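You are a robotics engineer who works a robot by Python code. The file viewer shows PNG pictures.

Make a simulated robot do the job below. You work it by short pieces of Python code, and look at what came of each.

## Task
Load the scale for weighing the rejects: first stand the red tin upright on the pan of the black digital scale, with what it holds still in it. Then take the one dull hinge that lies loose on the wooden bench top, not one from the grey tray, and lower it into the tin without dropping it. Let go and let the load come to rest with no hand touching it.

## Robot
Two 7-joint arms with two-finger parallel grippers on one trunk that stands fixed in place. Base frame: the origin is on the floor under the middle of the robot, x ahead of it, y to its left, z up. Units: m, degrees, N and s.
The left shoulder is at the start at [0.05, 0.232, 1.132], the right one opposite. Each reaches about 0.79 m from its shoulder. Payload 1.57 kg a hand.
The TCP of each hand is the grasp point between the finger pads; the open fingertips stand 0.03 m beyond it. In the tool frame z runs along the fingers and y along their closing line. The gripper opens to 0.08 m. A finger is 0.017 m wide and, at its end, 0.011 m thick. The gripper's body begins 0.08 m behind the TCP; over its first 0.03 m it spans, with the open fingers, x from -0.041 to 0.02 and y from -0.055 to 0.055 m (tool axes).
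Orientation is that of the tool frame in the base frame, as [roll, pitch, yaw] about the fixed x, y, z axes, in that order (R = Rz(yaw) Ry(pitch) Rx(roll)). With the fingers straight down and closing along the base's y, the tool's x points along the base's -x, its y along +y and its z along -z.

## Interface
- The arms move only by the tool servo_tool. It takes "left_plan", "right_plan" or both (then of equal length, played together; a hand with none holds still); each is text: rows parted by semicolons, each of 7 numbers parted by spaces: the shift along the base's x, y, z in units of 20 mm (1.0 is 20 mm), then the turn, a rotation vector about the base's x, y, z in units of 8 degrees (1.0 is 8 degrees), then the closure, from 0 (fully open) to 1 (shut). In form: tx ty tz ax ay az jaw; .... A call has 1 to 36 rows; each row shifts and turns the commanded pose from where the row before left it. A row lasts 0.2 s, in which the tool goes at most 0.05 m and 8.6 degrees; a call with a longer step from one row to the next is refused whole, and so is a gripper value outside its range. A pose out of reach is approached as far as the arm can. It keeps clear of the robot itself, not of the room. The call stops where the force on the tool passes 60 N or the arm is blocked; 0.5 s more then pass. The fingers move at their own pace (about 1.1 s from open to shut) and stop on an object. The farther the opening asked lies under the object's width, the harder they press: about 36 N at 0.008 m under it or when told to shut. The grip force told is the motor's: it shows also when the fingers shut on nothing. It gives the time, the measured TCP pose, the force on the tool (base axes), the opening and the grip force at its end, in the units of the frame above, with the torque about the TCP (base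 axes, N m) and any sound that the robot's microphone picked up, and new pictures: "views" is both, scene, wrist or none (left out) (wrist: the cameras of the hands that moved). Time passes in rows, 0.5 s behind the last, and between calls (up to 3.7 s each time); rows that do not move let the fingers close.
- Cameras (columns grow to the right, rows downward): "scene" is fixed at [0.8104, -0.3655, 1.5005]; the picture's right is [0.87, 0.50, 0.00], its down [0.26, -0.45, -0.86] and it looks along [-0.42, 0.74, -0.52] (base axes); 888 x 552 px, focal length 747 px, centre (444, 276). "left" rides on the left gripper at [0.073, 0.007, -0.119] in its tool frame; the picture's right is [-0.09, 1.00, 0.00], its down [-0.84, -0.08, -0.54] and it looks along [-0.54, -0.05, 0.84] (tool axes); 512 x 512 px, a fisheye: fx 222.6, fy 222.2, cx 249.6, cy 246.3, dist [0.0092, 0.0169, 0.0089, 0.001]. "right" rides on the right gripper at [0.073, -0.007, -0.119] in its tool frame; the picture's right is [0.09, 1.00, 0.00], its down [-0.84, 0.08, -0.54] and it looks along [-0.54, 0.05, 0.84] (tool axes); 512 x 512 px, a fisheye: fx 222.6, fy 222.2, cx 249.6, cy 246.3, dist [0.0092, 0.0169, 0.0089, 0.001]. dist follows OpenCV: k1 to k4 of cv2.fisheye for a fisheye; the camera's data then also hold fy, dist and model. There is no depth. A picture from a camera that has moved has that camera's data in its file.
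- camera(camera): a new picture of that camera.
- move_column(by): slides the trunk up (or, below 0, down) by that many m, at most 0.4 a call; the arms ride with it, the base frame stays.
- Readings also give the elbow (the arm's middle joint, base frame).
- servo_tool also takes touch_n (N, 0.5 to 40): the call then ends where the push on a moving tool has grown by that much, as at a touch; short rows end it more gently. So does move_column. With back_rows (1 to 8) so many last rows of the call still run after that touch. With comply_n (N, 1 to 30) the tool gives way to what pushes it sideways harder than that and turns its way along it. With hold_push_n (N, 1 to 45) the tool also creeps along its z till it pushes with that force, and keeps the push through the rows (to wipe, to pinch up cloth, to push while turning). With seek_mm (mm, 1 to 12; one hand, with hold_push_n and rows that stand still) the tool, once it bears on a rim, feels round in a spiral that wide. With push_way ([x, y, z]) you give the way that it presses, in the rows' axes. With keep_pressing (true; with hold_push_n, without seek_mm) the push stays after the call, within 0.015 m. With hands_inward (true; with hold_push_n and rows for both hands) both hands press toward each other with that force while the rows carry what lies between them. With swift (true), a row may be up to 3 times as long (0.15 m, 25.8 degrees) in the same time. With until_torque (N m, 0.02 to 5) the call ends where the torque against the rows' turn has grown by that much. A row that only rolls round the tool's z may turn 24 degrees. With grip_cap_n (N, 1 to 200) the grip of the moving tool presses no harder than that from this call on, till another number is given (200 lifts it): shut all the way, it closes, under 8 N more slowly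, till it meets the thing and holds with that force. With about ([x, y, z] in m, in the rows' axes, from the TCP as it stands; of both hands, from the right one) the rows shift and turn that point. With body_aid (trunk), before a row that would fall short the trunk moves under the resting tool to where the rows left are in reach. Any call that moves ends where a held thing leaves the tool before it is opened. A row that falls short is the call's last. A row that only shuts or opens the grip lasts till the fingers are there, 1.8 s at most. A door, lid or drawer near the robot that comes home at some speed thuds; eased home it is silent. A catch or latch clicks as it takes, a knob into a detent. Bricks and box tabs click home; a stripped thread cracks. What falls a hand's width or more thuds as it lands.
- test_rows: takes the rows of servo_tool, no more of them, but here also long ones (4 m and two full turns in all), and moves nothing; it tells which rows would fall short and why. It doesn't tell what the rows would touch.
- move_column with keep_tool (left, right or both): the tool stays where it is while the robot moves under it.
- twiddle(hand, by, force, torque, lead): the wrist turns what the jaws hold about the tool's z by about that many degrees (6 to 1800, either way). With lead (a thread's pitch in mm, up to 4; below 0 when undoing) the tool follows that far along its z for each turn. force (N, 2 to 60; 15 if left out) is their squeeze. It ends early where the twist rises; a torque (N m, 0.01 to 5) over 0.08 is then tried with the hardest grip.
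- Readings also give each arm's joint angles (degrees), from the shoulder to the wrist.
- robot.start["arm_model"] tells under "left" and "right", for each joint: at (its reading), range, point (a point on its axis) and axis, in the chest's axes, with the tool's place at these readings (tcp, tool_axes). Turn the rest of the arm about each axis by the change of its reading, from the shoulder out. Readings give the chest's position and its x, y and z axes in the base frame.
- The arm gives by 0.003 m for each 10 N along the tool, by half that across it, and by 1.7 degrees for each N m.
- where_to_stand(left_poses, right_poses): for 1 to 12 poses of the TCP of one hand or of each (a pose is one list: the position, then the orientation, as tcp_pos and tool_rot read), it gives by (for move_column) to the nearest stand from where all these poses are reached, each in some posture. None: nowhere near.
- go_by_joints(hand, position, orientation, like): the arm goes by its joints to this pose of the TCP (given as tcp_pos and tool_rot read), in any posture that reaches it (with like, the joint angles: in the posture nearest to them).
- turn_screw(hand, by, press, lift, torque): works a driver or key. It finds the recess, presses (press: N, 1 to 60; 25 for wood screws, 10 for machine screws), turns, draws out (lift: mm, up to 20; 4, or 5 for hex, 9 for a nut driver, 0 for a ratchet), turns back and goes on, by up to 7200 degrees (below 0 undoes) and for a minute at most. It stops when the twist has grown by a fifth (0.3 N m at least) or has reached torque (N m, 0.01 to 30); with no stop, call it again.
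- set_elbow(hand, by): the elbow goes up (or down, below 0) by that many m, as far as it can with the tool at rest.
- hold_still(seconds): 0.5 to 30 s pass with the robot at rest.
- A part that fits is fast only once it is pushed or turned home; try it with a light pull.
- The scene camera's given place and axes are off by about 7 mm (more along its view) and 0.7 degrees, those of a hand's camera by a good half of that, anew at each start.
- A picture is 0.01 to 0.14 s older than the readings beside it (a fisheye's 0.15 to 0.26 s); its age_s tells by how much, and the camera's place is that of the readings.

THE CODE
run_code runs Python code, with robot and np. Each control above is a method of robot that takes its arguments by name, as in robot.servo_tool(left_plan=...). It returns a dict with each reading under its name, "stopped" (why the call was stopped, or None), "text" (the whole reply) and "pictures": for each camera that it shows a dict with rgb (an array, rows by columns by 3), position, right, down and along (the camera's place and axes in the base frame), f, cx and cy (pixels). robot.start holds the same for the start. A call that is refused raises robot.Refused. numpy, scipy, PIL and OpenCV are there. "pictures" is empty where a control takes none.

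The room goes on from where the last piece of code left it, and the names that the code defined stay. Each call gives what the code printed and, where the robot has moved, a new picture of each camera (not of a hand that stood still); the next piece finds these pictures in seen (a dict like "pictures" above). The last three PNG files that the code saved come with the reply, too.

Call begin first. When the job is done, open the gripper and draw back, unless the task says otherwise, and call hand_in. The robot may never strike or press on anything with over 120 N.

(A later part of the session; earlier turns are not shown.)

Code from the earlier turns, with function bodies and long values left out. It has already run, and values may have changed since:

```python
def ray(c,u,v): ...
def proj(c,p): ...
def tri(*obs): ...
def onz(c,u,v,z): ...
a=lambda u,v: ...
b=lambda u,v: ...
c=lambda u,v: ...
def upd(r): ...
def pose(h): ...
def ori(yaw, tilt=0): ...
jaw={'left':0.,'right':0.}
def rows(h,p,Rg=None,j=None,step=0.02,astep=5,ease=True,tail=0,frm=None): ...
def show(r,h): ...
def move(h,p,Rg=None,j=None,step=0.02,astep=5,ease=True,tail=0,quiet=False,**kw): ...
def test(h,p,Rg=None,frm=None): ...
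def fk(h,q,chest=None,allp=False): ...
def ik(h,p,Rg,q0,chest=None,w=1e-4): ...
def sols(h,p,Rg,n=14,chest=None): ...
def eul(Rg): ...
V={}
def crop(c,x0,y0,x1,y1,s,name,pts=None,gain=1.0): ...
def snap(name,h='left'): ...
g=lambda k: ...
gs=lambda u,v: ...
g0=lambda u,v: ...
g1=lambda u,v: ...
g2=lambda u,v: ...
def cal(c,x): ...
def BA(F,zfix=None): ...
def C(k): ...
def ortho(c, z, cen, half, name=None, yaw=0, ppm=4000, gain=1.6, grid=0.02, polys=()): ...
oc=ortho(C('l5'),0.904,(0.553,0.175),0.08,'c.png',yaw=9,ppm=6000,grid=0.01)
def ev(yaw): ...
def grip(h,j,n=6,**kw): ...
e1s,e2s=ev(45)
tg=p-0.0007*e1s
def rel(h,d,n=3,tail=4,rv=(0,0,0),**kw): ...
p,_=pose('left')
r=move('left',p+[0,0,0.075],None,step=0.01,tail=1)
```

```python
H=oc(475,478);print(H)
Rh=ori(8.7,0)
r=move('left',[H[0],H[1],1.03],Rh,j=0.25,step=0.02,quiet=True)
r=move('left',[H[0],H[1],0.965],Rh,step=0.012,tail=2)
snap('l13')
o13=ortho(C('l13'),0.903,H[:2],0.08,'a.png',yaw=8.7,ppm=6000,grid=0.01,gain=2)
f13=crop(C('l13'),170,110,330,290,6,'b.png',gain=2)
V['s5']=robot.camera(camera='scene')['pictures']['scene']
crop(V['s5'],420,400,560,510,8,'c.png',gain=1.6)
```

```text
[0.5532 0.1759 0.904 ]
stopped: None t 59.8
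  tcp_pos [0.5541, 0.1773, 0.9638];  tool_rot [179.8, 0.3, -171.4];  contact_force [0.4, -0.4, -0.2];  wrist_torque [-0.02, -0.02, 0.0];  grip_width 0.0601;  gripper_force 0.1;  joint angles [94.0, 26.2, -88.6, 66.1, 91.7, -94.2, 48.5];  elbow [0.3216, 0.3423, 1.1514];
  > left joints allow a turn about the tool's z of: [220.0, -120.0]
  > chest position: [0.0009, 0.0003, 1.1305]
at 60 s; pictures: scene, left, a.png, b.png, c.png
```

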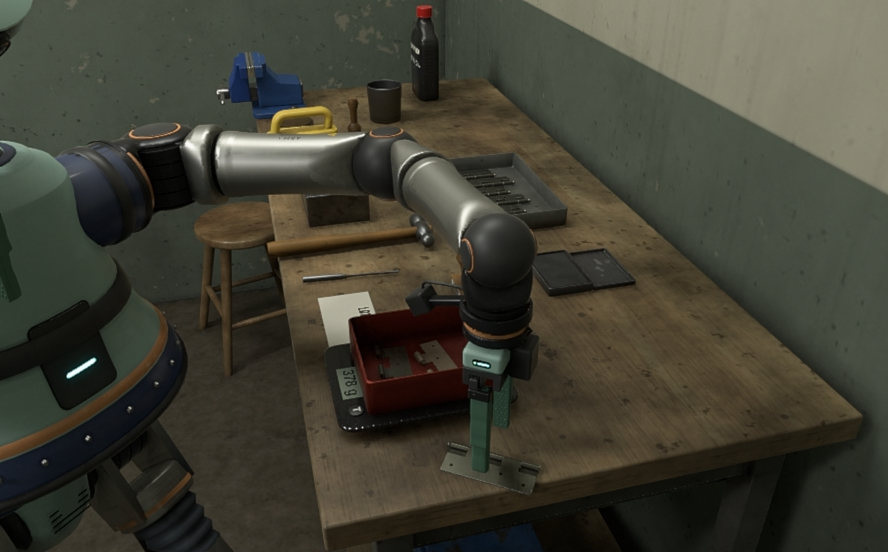

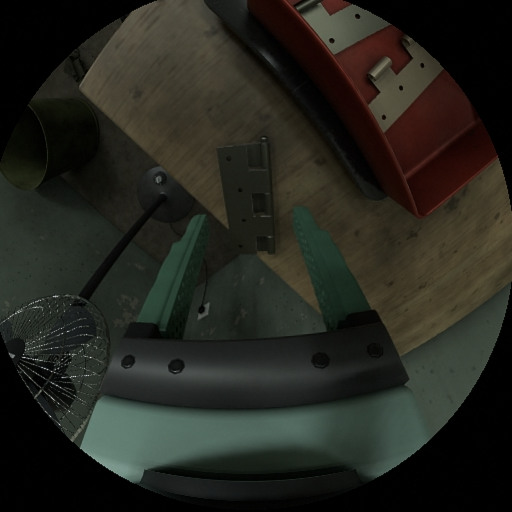

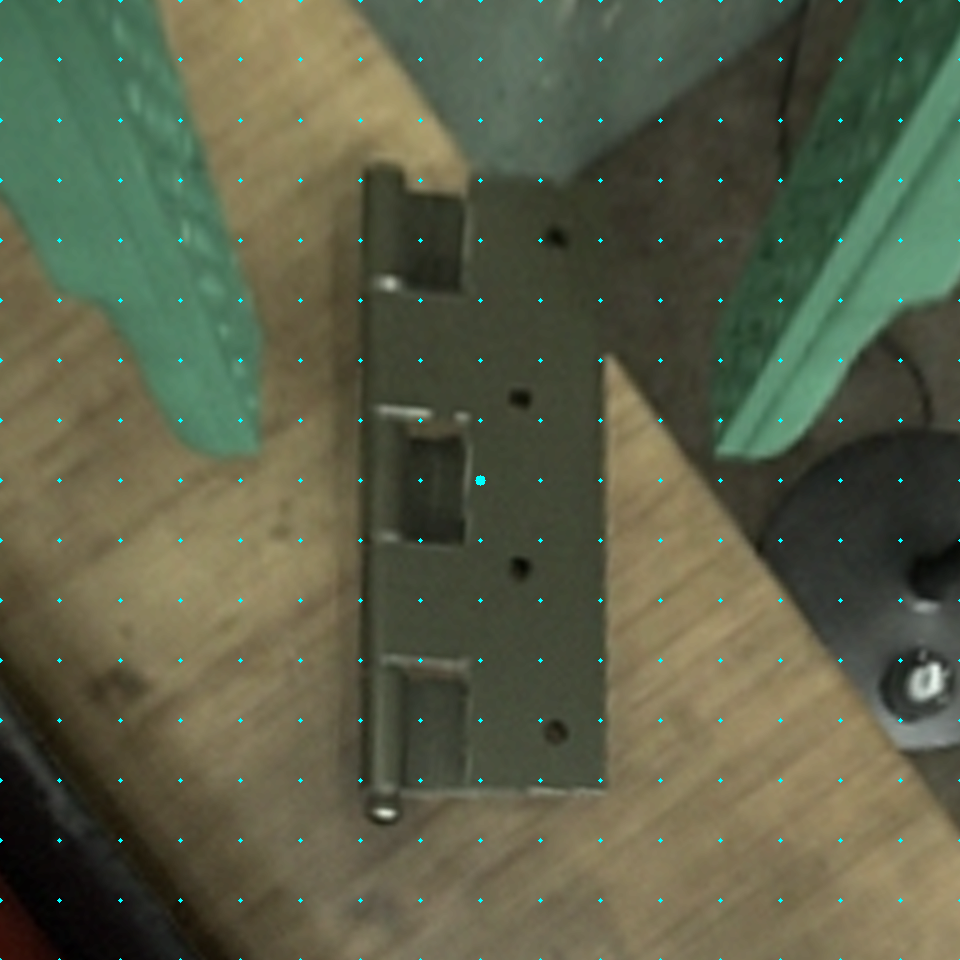

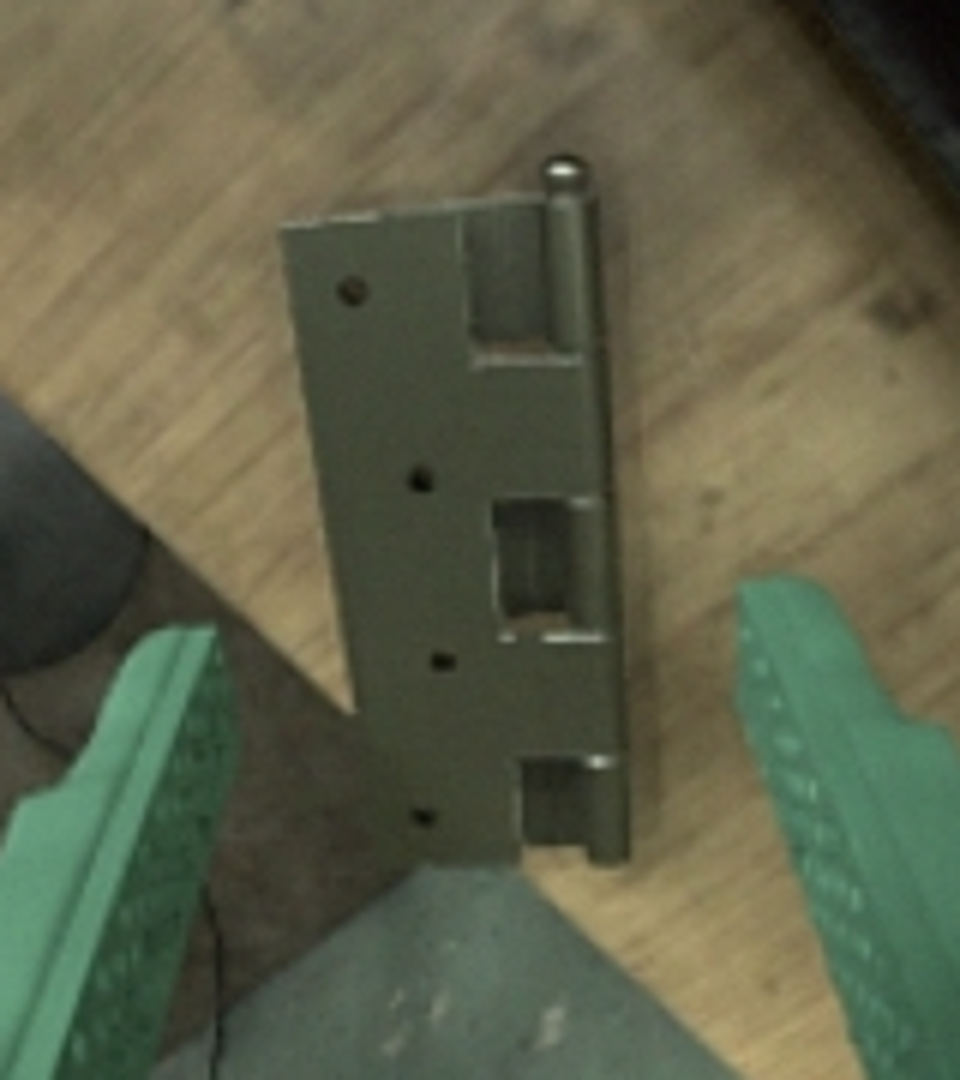

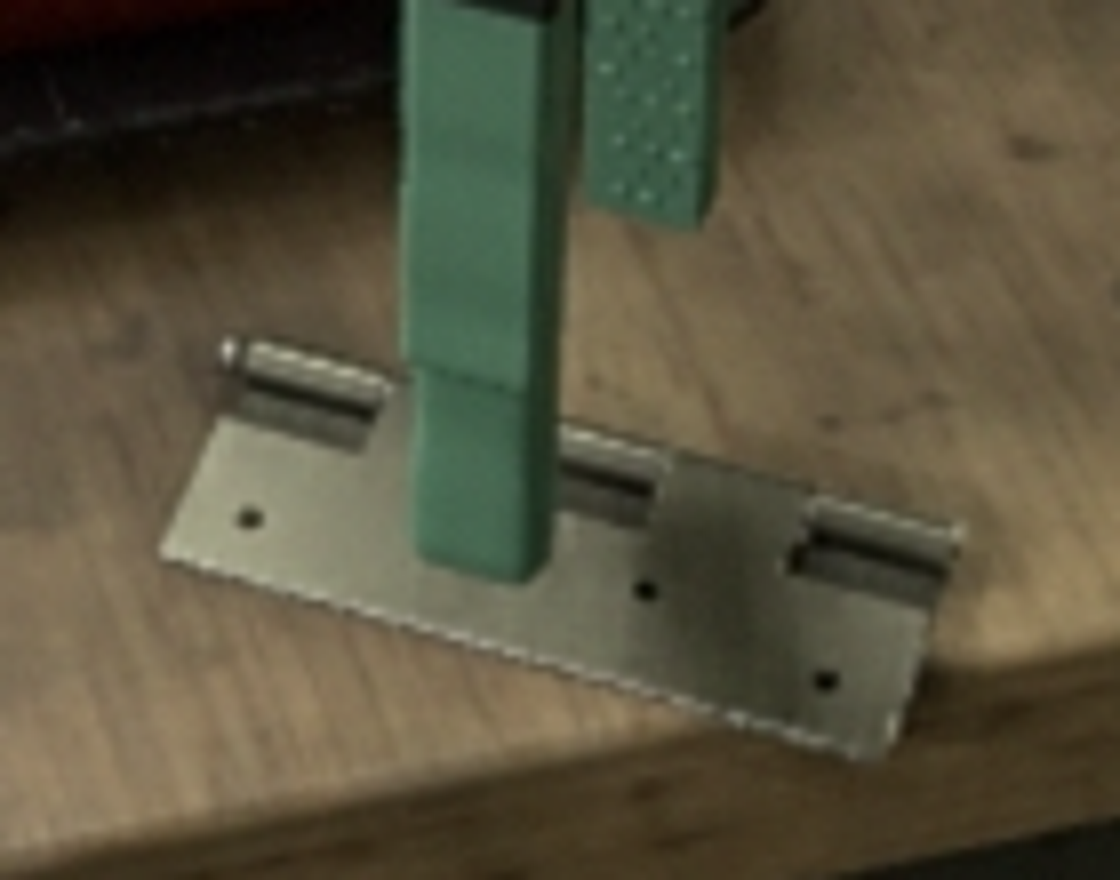

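```python
H=o13(484,486);print(H)
r=move('left',[H[0],H[1],0.938],Rh,step=0.006,tail=1,touch_n=3)
r=move('left',[H[0],H[1],0.924],Rh,step=0.001,ease=False,touch_n=2.5)
r=upd(robot.hold_still(seconds=1));show(r,'left')
snap('l14')
f14=crop(C('l14'),170,130,330,310,6,'b.png',gain=2)
V['s5']=robot.camera(camera='scene')['pictures']['scene']
crop(V['s5'],420,400,560,510,8,'c.png',gain=1.6)
```

```text
[0.5523 0.1751 0.903 ]
stopped: None t 61.8
  tcp_pos [0.5513, 0.1759, 0.9394];  tool_rot [-180.0, -0.2, -171.3];  contact_force [0.5, -0.4, -0.9];  wrist_torque [-0.01, -0.02, 0.02];  grip_width 0.0601;  gripper_force 0.0;  joint angles [91.7, 26.4, -90.3, 66.9, 91.4, -91.1, 49.1];  elbow [0.3219, 0.3453, 1.1414];
  > left joints allow a turn about the tool's z of: [220.0, -120.0]
  > chest position: [-0.0003, -0.0009, 1.1356]
stopped: stopped in row 11 (left hand): the force on the tool changed by as much as was asked; the commanded pose now lies on the row's line, as far along as the tool got t 64.6
  tcp_pos [0.5541, 0.173, 0.93];  tool_rot [-180.0, -0.2, -171.3];  contact_force [0.3, 0.4, 0.8];  wrist_torque [0.02, 0.01, 0.0];  grip_width 0.0606;  gripper_force 0.1;  joint angles [90.8, 26.1, -90.4, 66.3, 90.8, -90.3, 48.9];  elbow [0.3226, 0.3419, 1.137];
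  > left joints allow a turn about the tool's z of: [220.0, -120.0]
  > chest position: [-0.0003, -0.0009, 1.1356]
  > stopped in row 11 (left hand): the force on the tool changed by as much as was asked; the commanded pose now lies on the row's line, as far along as the tool got
stopped: None t 65.6
  tcp_pos [0.5552, 0.1755, 0.9296];  tool_rot [-180.0, -0.2, -171.3];  contact_force [0.2, -0.4, 0.0];  wrist_torque [0.02, 0.03, -0.02];  grip_width 0.0606;  gripper_force 0.0;  joint angles [90.8, 26.0, -90.4, 66.0, 90.8, -90.3, 48.7];  elbow [0.3218, 0.3447, 1.1413];
  > chest position: [-0.0003, -0.0009, 1.1356]
at 66 s; pictures: scene, left, b.png, c.png
```

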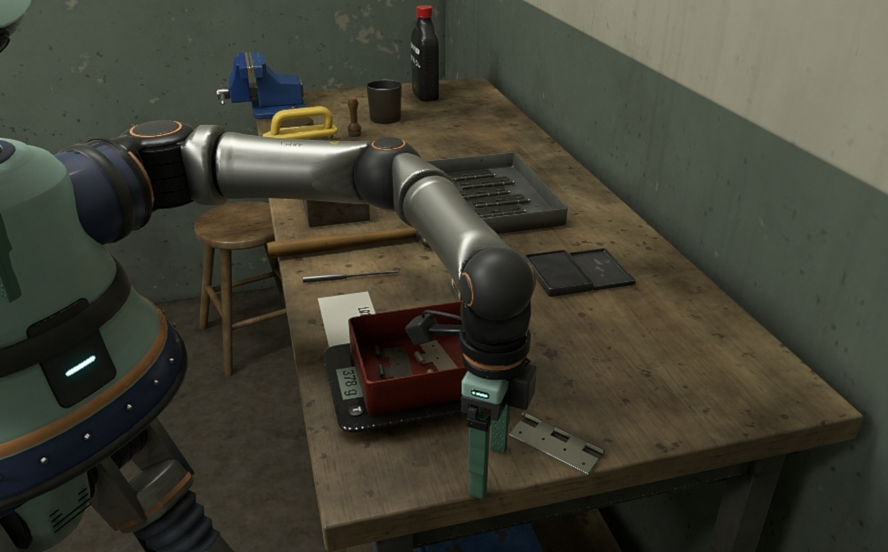

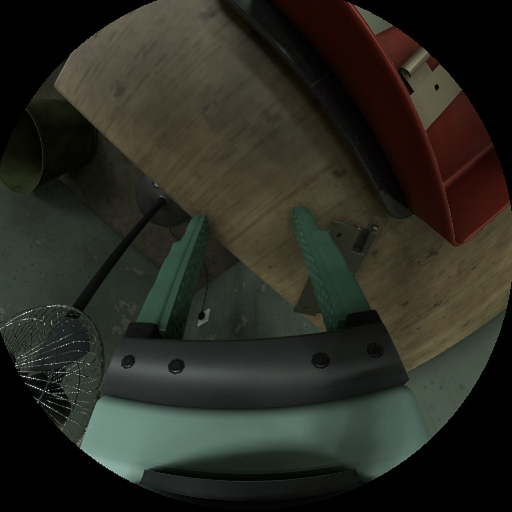

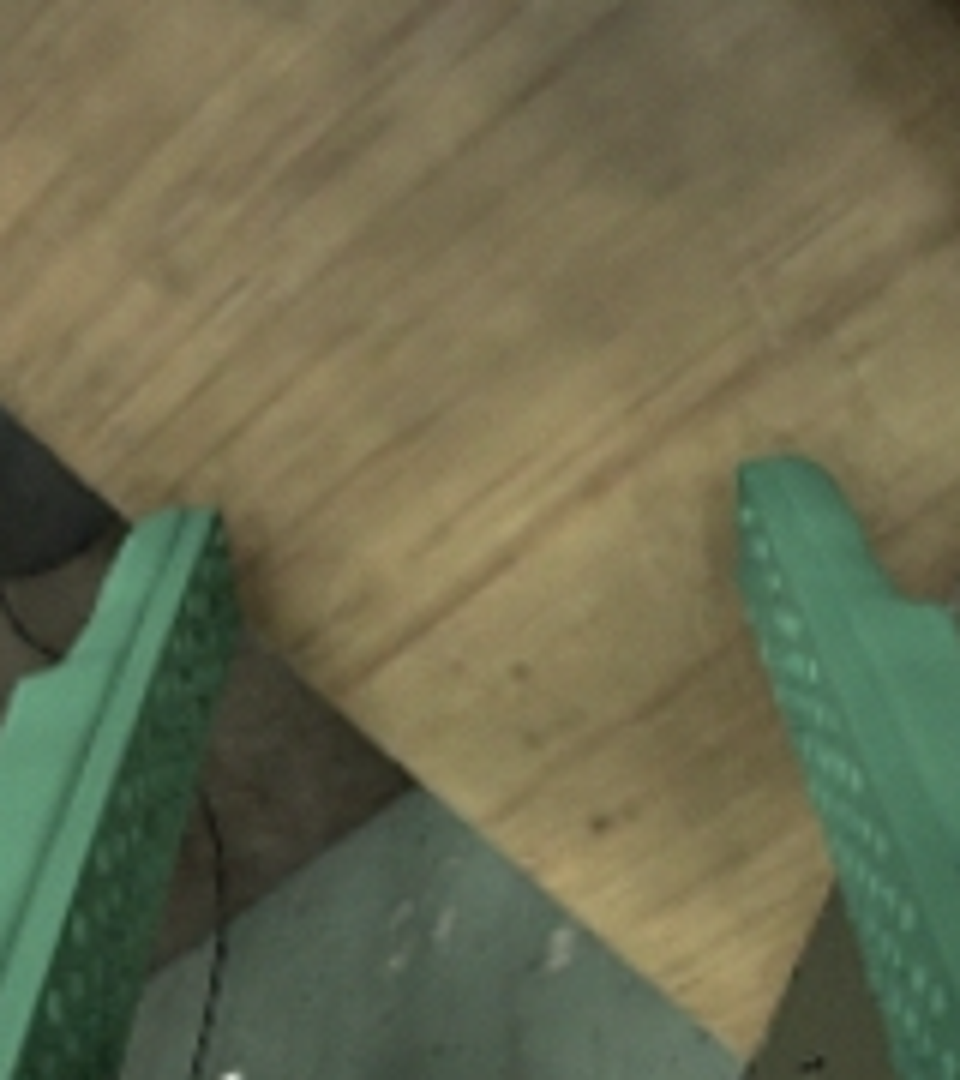

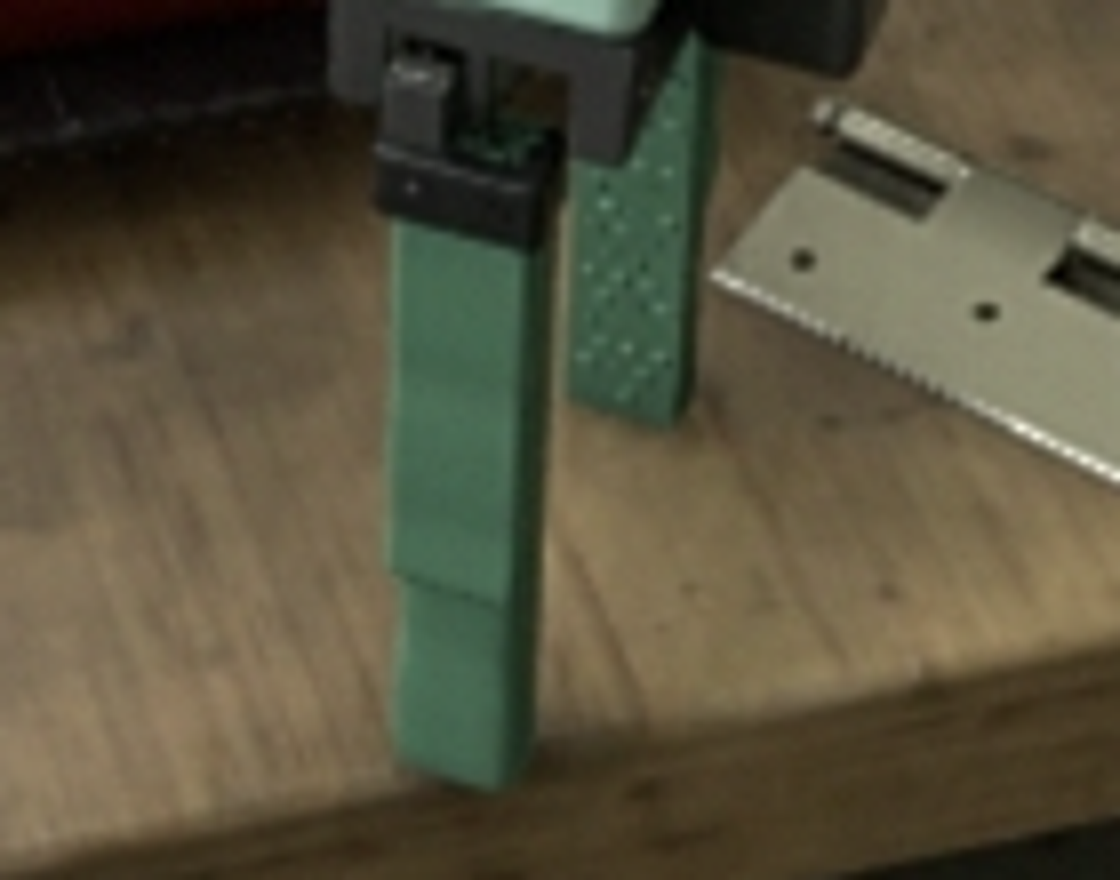

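```python
ztouch=0.9296
p,_=pose('left')
r=move('left',[p[0],p[1],1.01],Rh,step=0.012,tail=2)
snap('l15')
V['s6']=robot.camera(camera='scene')['pictures']['scene']
fs6=crop(V['s6'],490,390,630,500,8,'c.png',gain=1.6)
o15=ortho(C('l15'),0.903,(0.61,0.27),0.10,'a.png',yaw=0,ppm=5000,grid=0.01,gain=2)
os6=ortho(C('s6'),0.903,(0.61,0.27),0.10,'b.png',yaw=0,ppm=5000,grid=0.01,gain=1.6)
```

```text
stopped: None t 68.2
  tcp_pos [0.5535, 0.1738, 1.0115];  tool_rot [-179.9, 0.4, -171.3];  contact_force [0.1, -0.3, 0.3];  wrist_torque [-0.02, -0.02, -0.02];  grip_width 0.0603;  gripper_force 0.1;  joint angles [97.8, 25.0, -86.3, 64.2, 93.1, -99.2, 48.3];  elbow [0.3231, 0.3348, 1.175];
  > left joints allow a turn about the tool's z of: [220.0, -120.0]
  > chest position: [-0.0003, -0.0009, 1.1356]
at 68 s; pictures: scene, left, c.png, a.png, b.png
```

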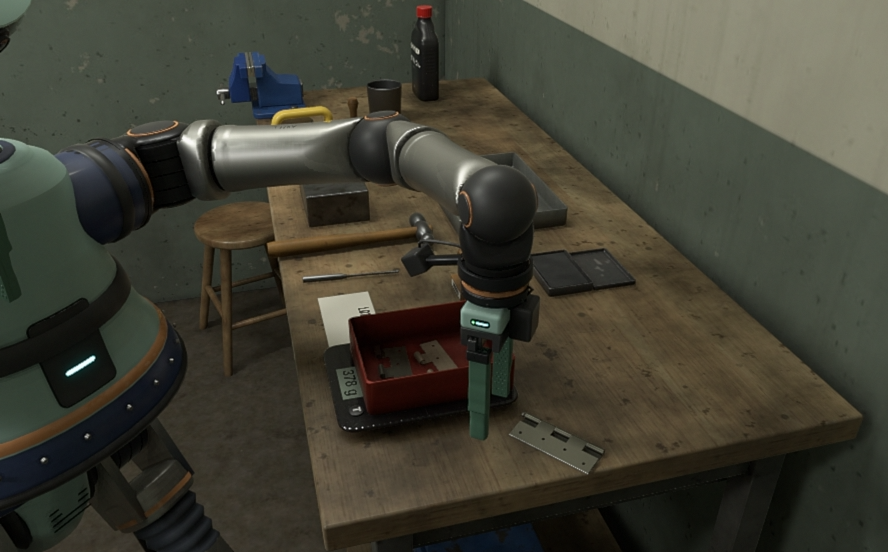

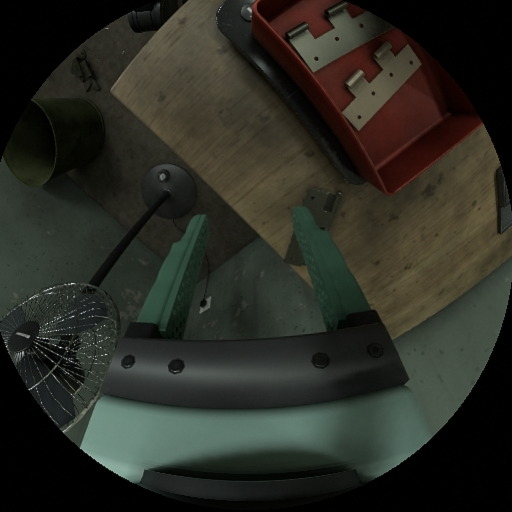

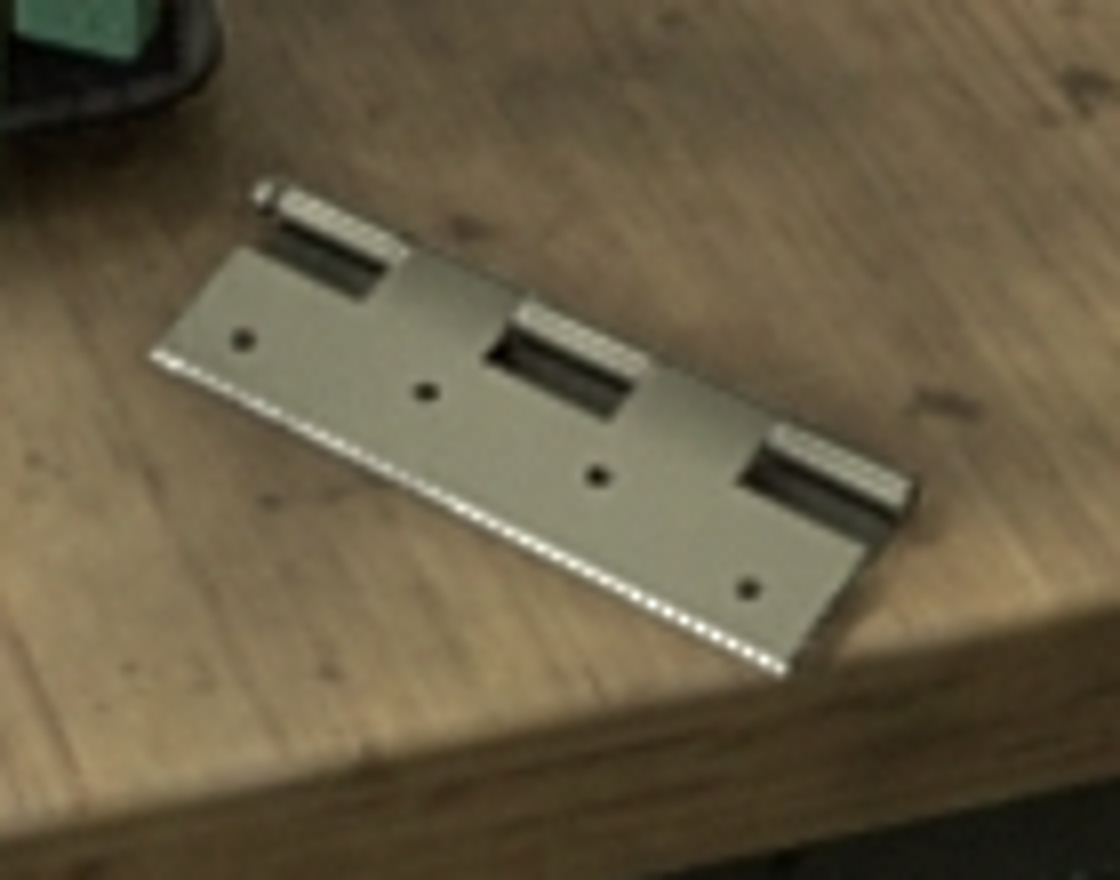

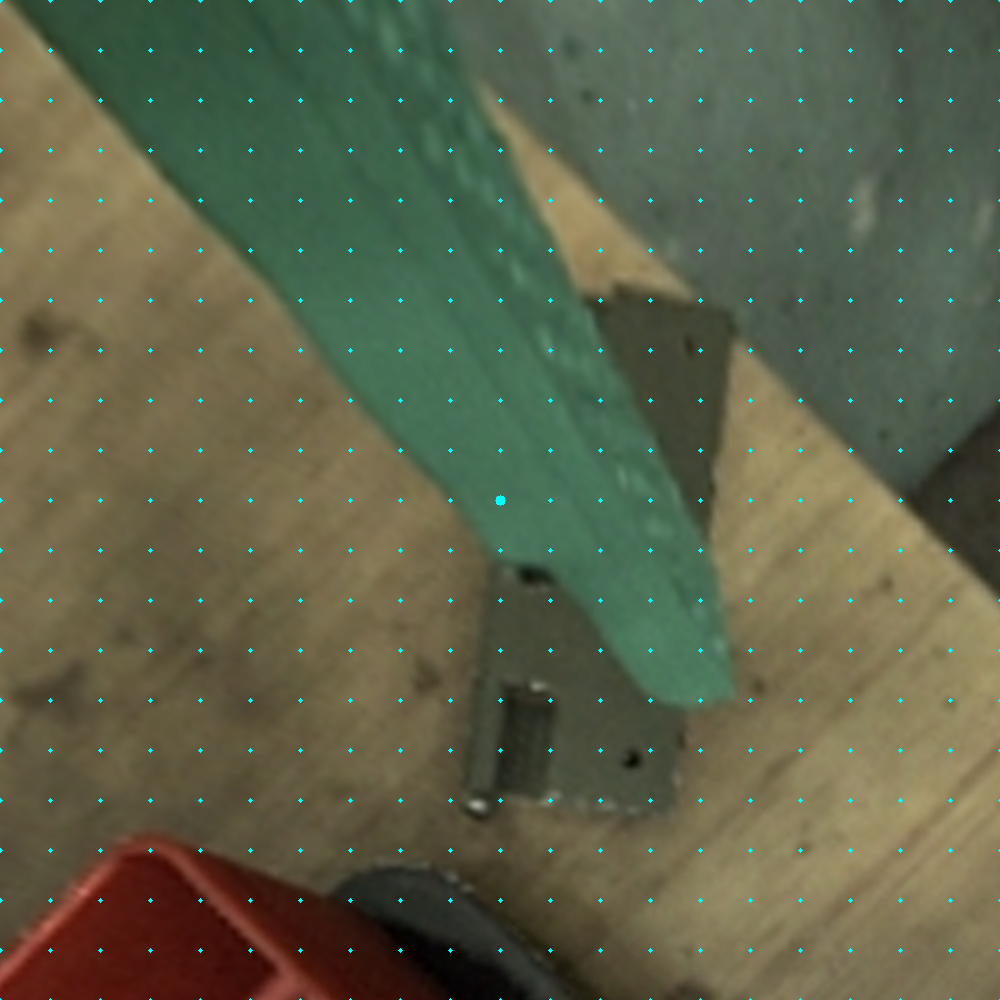

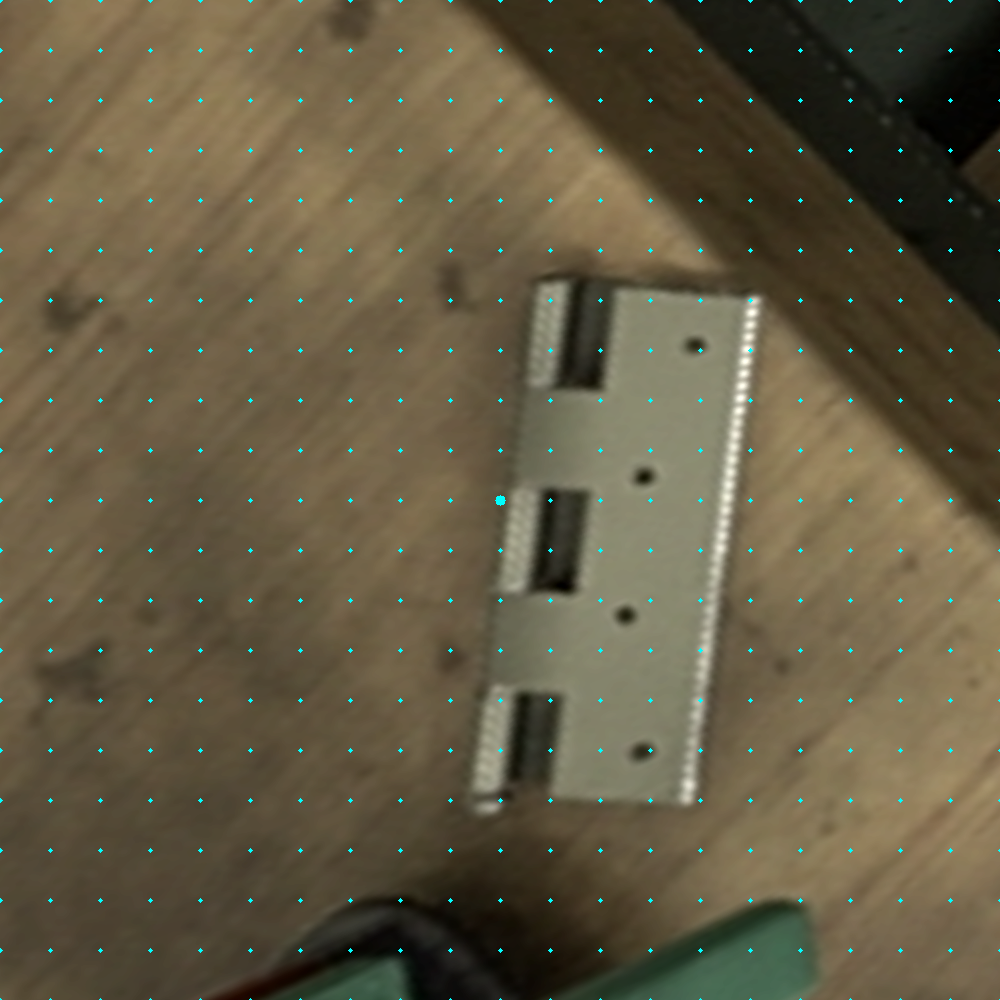

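```python
H=np.array([0.601,0.2485,0.903]);Rh=ori(-7.5,0)
test('left',[H[0],H[1],1.0],Rh)
r=move('left',[H[0],H[1],1.005],Rh,step=0.015,quiet=True)
r=move('left',[H[0],H[1],0.955],Rh,step=0.01,tail=2)
snap('l16')
o16=ortho(C('l16'),0.903,H[:2],0.08,'a.png',yaw=-7.5,ppm=6000,grid=0.01,gain=2)
```

```text
every row is in reach
stopped: None t 72.6
  tcp_pos [0.6024, 0.2465, 0.9528];  tool_rot [180.0, 0.1, 172.4];  contact_force [0.2, 0.2, 1.4];  wrist_torque [-0.01, 0.01, -0.01];  grip_width 0.0603;  gripper_force 0.2;  joint angles [91.4, 23.1, -87.4, 44.0, 88.6, -93.0, 13.3];  elbow [0.3282, 0.3299, 1.147];
  > left joints allow a turn about the tool's z of: [180.0, -160.0]
  > chest position: [-0.0002, -0.0005, 1.1403]
at 73 s; pictures: scene, left, a.png
```

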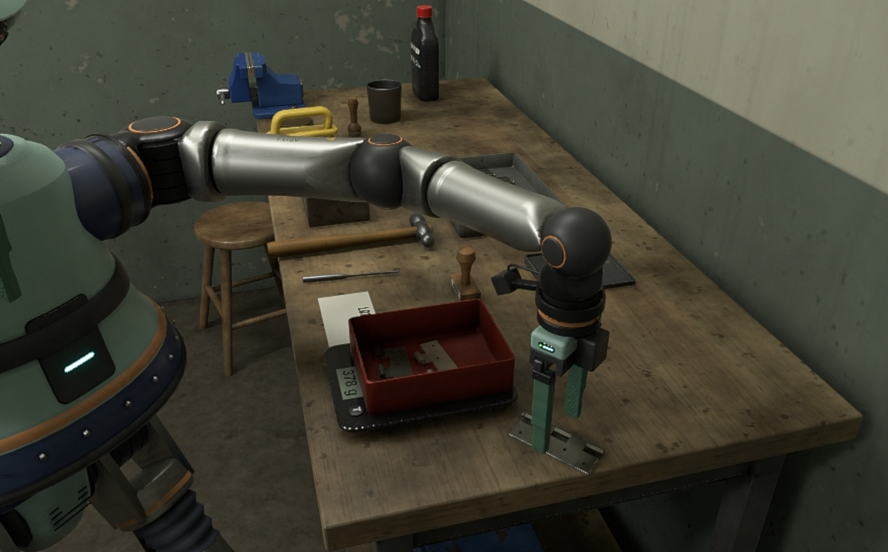

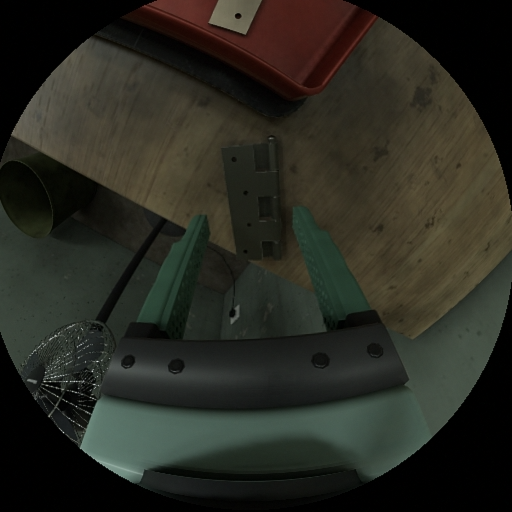

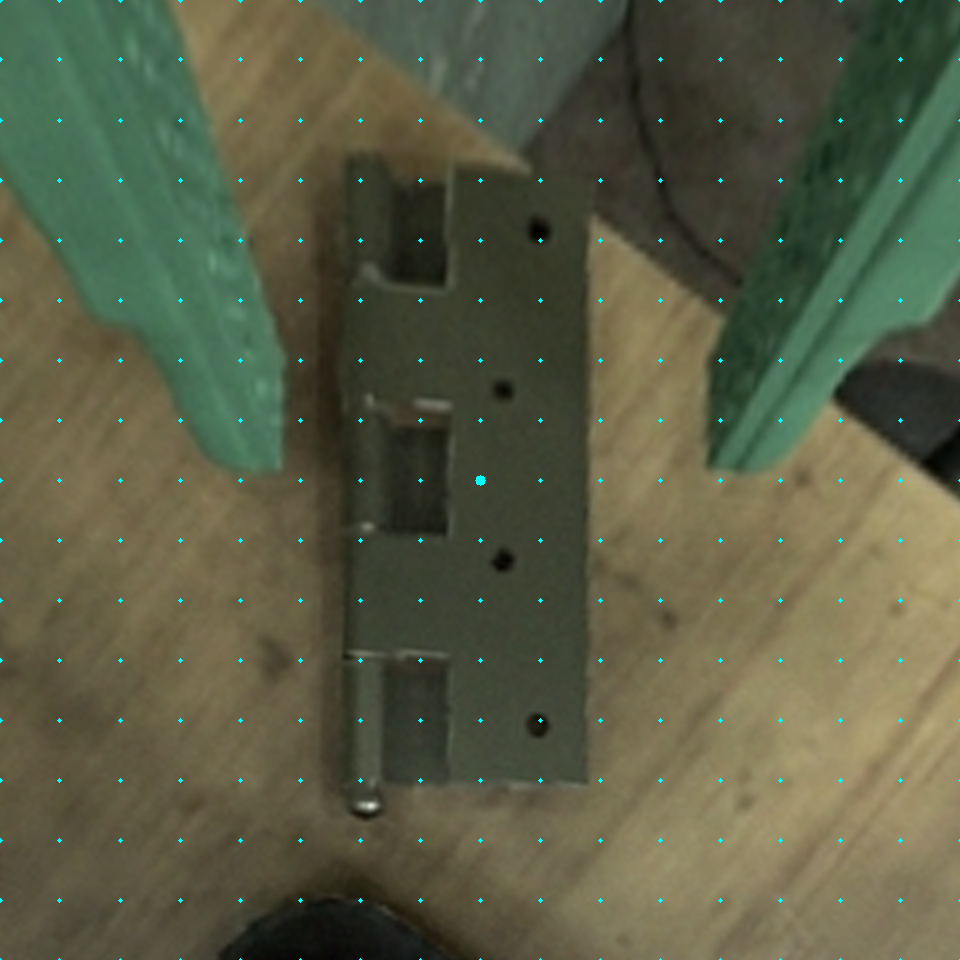

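```python
H=o16(466,478);print(H)
r=move('left',[H[0],H[1],0.939],Rh,step=0.004,tail=1,touch_n=3)
snap('l17')
o17=ortho(C('l17'),0.903,H[:2],0.08,'a.png',yaw=-7.5,ppm=6000,grid=0.01,gain=2)
```

```text
[0.6016 0.2508 0.903 ]
stopped: None t 74.2
  tcp_pos [0.6001, 0.2512, 0.9404];  tool_rot [180.0, 0.1, 172.4];  contact_force [-0.3, 0.6, 0.8];  wrist_torque [0.01, -0.01, 0.01];  grip_width 0.0603;  gripper_force 0.2;  joint angles [90.0, 24.2, -87.3, 45.3, 88.1, -91.8, 13.4];  elbow [0.3284, 0.3344, 1.1431];
  > left joints allow a turn about the tool's z of: [180.0, -160.0]
  > chest position: [-0.0002, -0.0006, 1.1403]
at 74 s; pictures: scene, left, a.png
```

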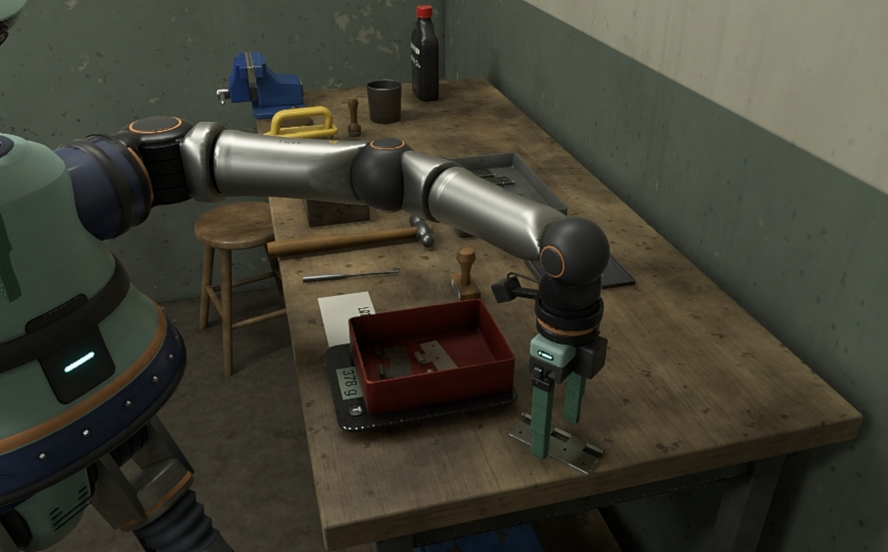

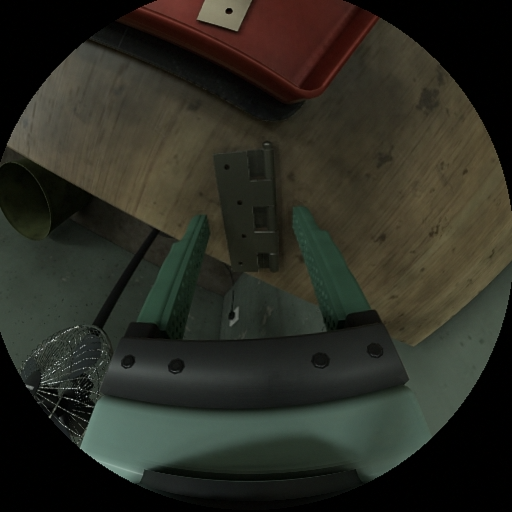

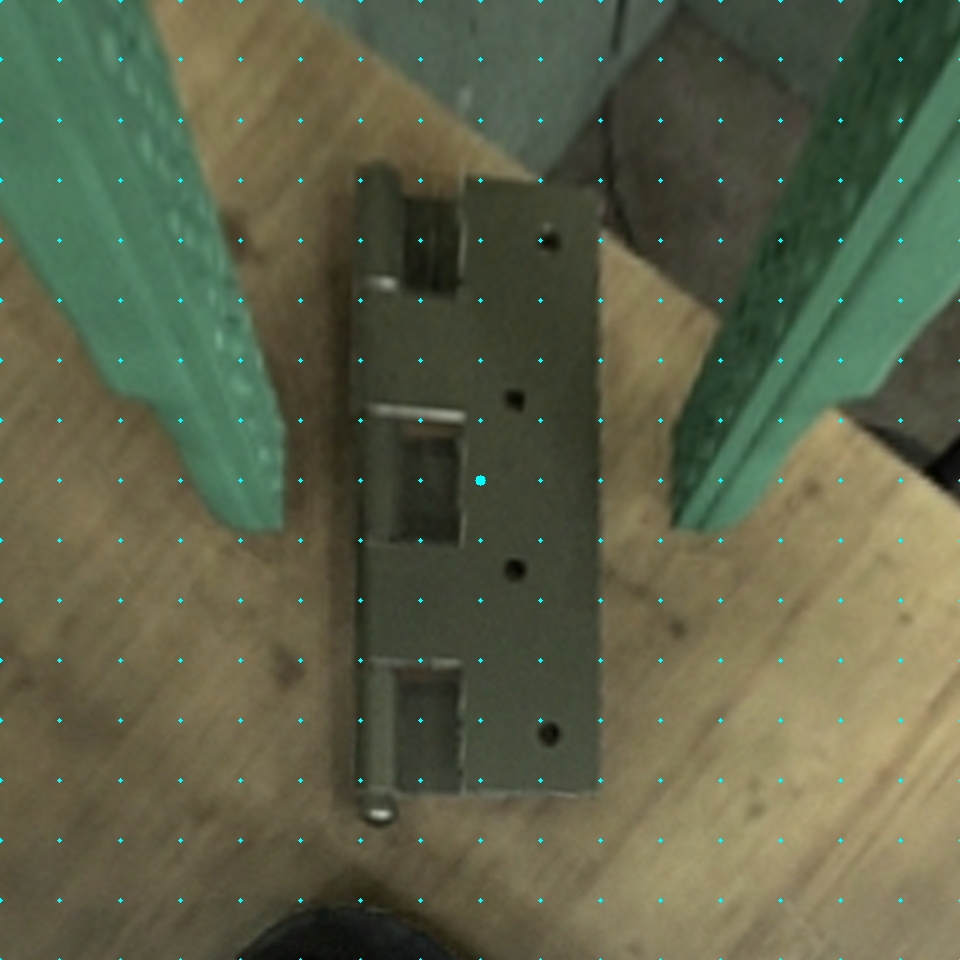

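```python
r=rel('left',[0,0,-0.015],n=18,tail=0,touch_n=2.5)
r=upd(robot.hold_still(seconds=1));show(r,'left')
snap('l18')
f18=crop(C('l18'),170,130,330,310,6,'b.png',gain=2)
V['s7']=robot.camera(camera='scene')['pictures']['scene']
fs7=crop(V['s7'],490,390,630,500,8,'c.png',gain=1.6)
```

```text
stopped: stopped in row 15 (left hand): the force on the tool changed by as much as was asked; the commanded pose now lies on the row's line, as far along as the tool got t 77.7
  tcp_pos [0.6006, 0.2517, 0.9308];  tool_rot [180.0, 0.1, 172.4];  contact_force [-0.6, -0.3, 0.1];  wrist_torque [-0.03, -0.01, -0.05];  grip_width 0.0603;  gripper_force 0.1;  joint angles [88.9, 24.0, -87.2, 44.8, 87.6, -90.8, 13.2];  elbow [0.3251, 0.3324, 1.1336];
  > left joints allow a turn about the tool's z of: [180.0, -160.0]
  > chest position: [-0.0002, -0.0006, 1.1403]
  > stopped in row 15 (left hand): the force on the tool changed by as much as was asked; the commanded pose now lies on the row's line, as far along as the tool got
stopped: None t 78.7
  tcp_pos [0.602, 0.2503, 0.9306];  tool_rot [180.0, 0.1, 172.4];  contact_force [0.4, 0.1, -0.9];  wrist_torque [0.0, 0.0, -0.02];  grip_width 0.0603;  gripper_force 0.0;  joint angles [88.9, 23.8, -87.2, 44.6, 87.6, -90.8, 13.1];  elbow [0.3253, 0.3316, 1.1359];
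  > chest position: [-0.0002, -0.0006, 1.1403]
at 79 s; pictures: scene, left, b.png, c.png
```

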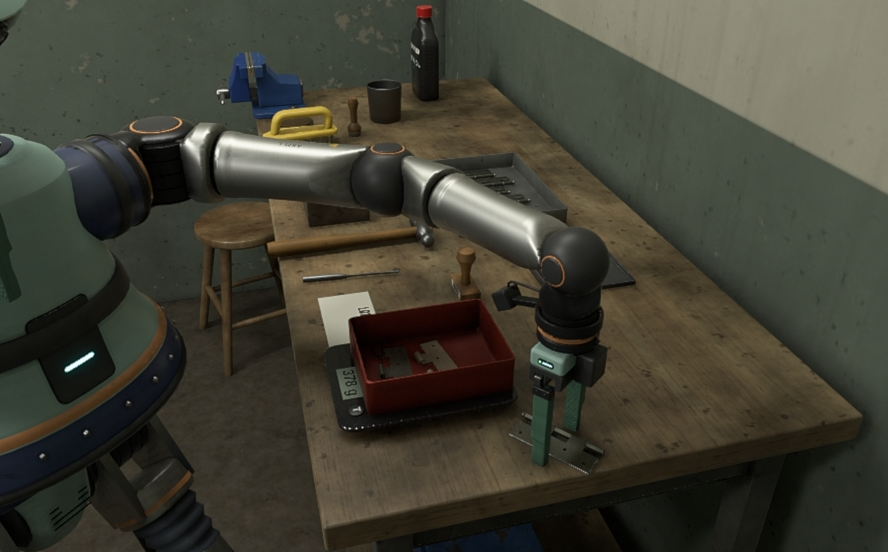

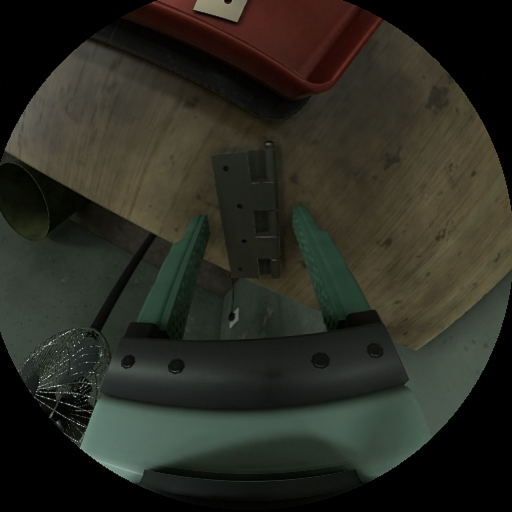

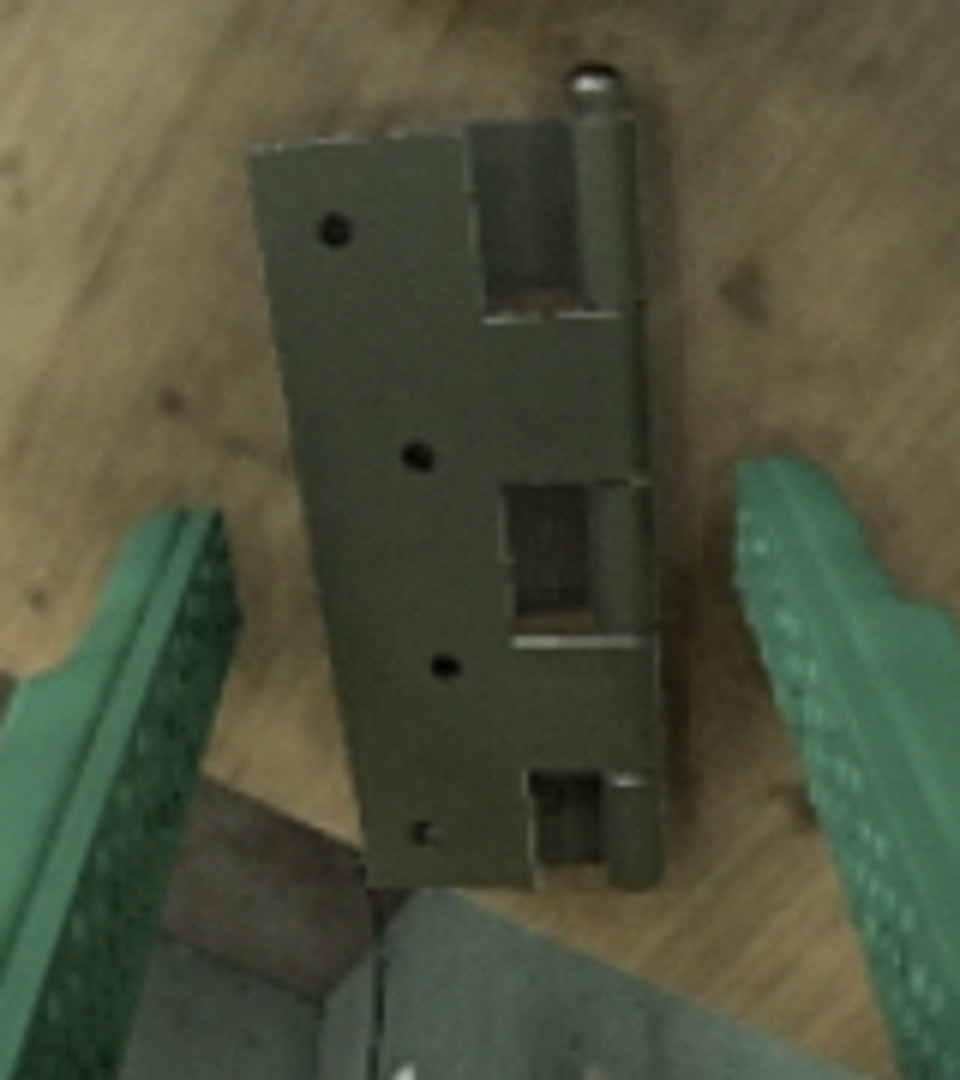

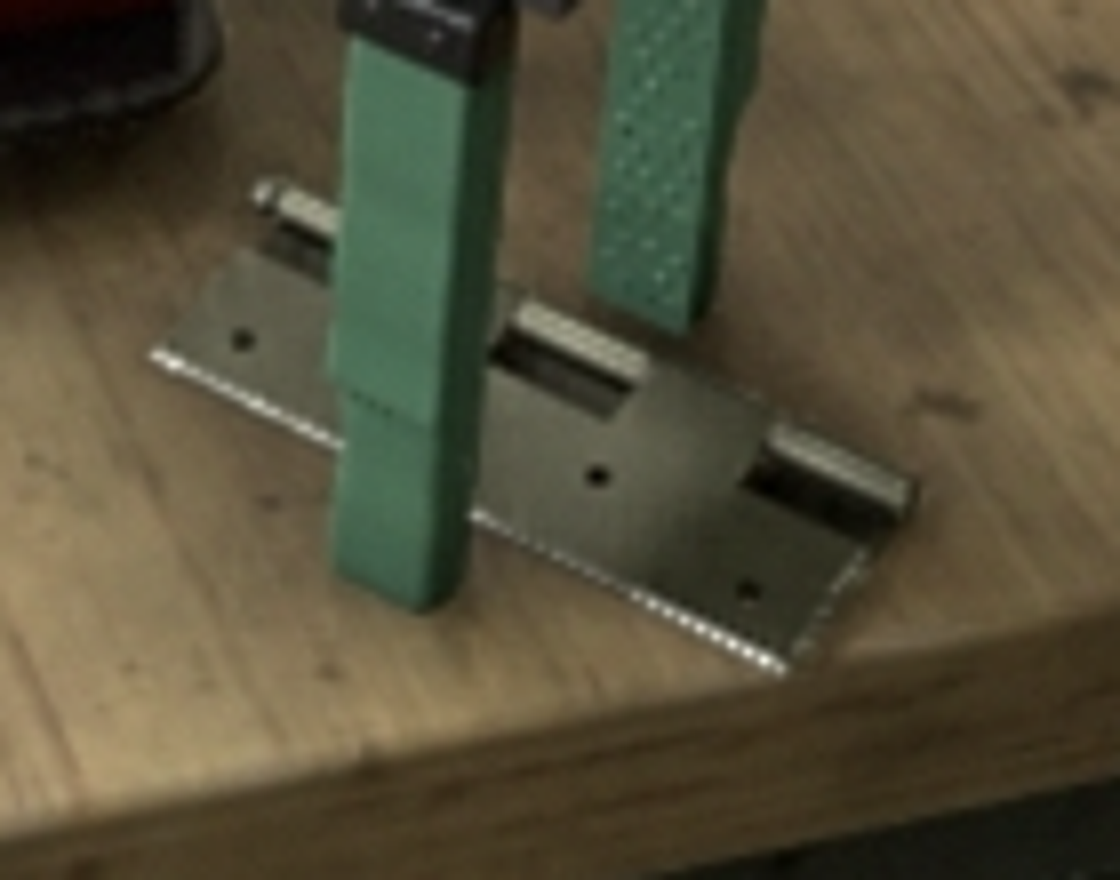

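```python
r=grip('left',0.70,n=9,grip_cap_n=22)
snap('l19')
f19=crop(C('l19'),170,130,330,310,6,'b.png',gain=2)
V['s8']=robot.camera(camera='scene')['pictures']['scene']
fs8=crop(V['s8'],490,390,630,500,8,'c.png',gain=1.6)
```

```text
stopped: None t 81.7
  tcp_pos [0.6017, 0.2508, 0.9308];  tool_rot [180.0, 0.2, 172.4];  contact_force [0.2, 0.0, 0.2];  wrist_torque [0.01, -0.01, 0.01];  grip_width 0.0407;  gripper_force 19.9;  joint angles [88.9, 24.0, -87.1, 44.9, 87.5, -90.8, 13.2];  elbow [0.3273, 0.333, 1.1327];
  > left joints allow a turn about the tool's z of: [180.0, -160.0]
  > chest position: [-0.0002, -0.0006, 1.1403]
at 82 s; pictures: scene, left, b.png, c.png
```

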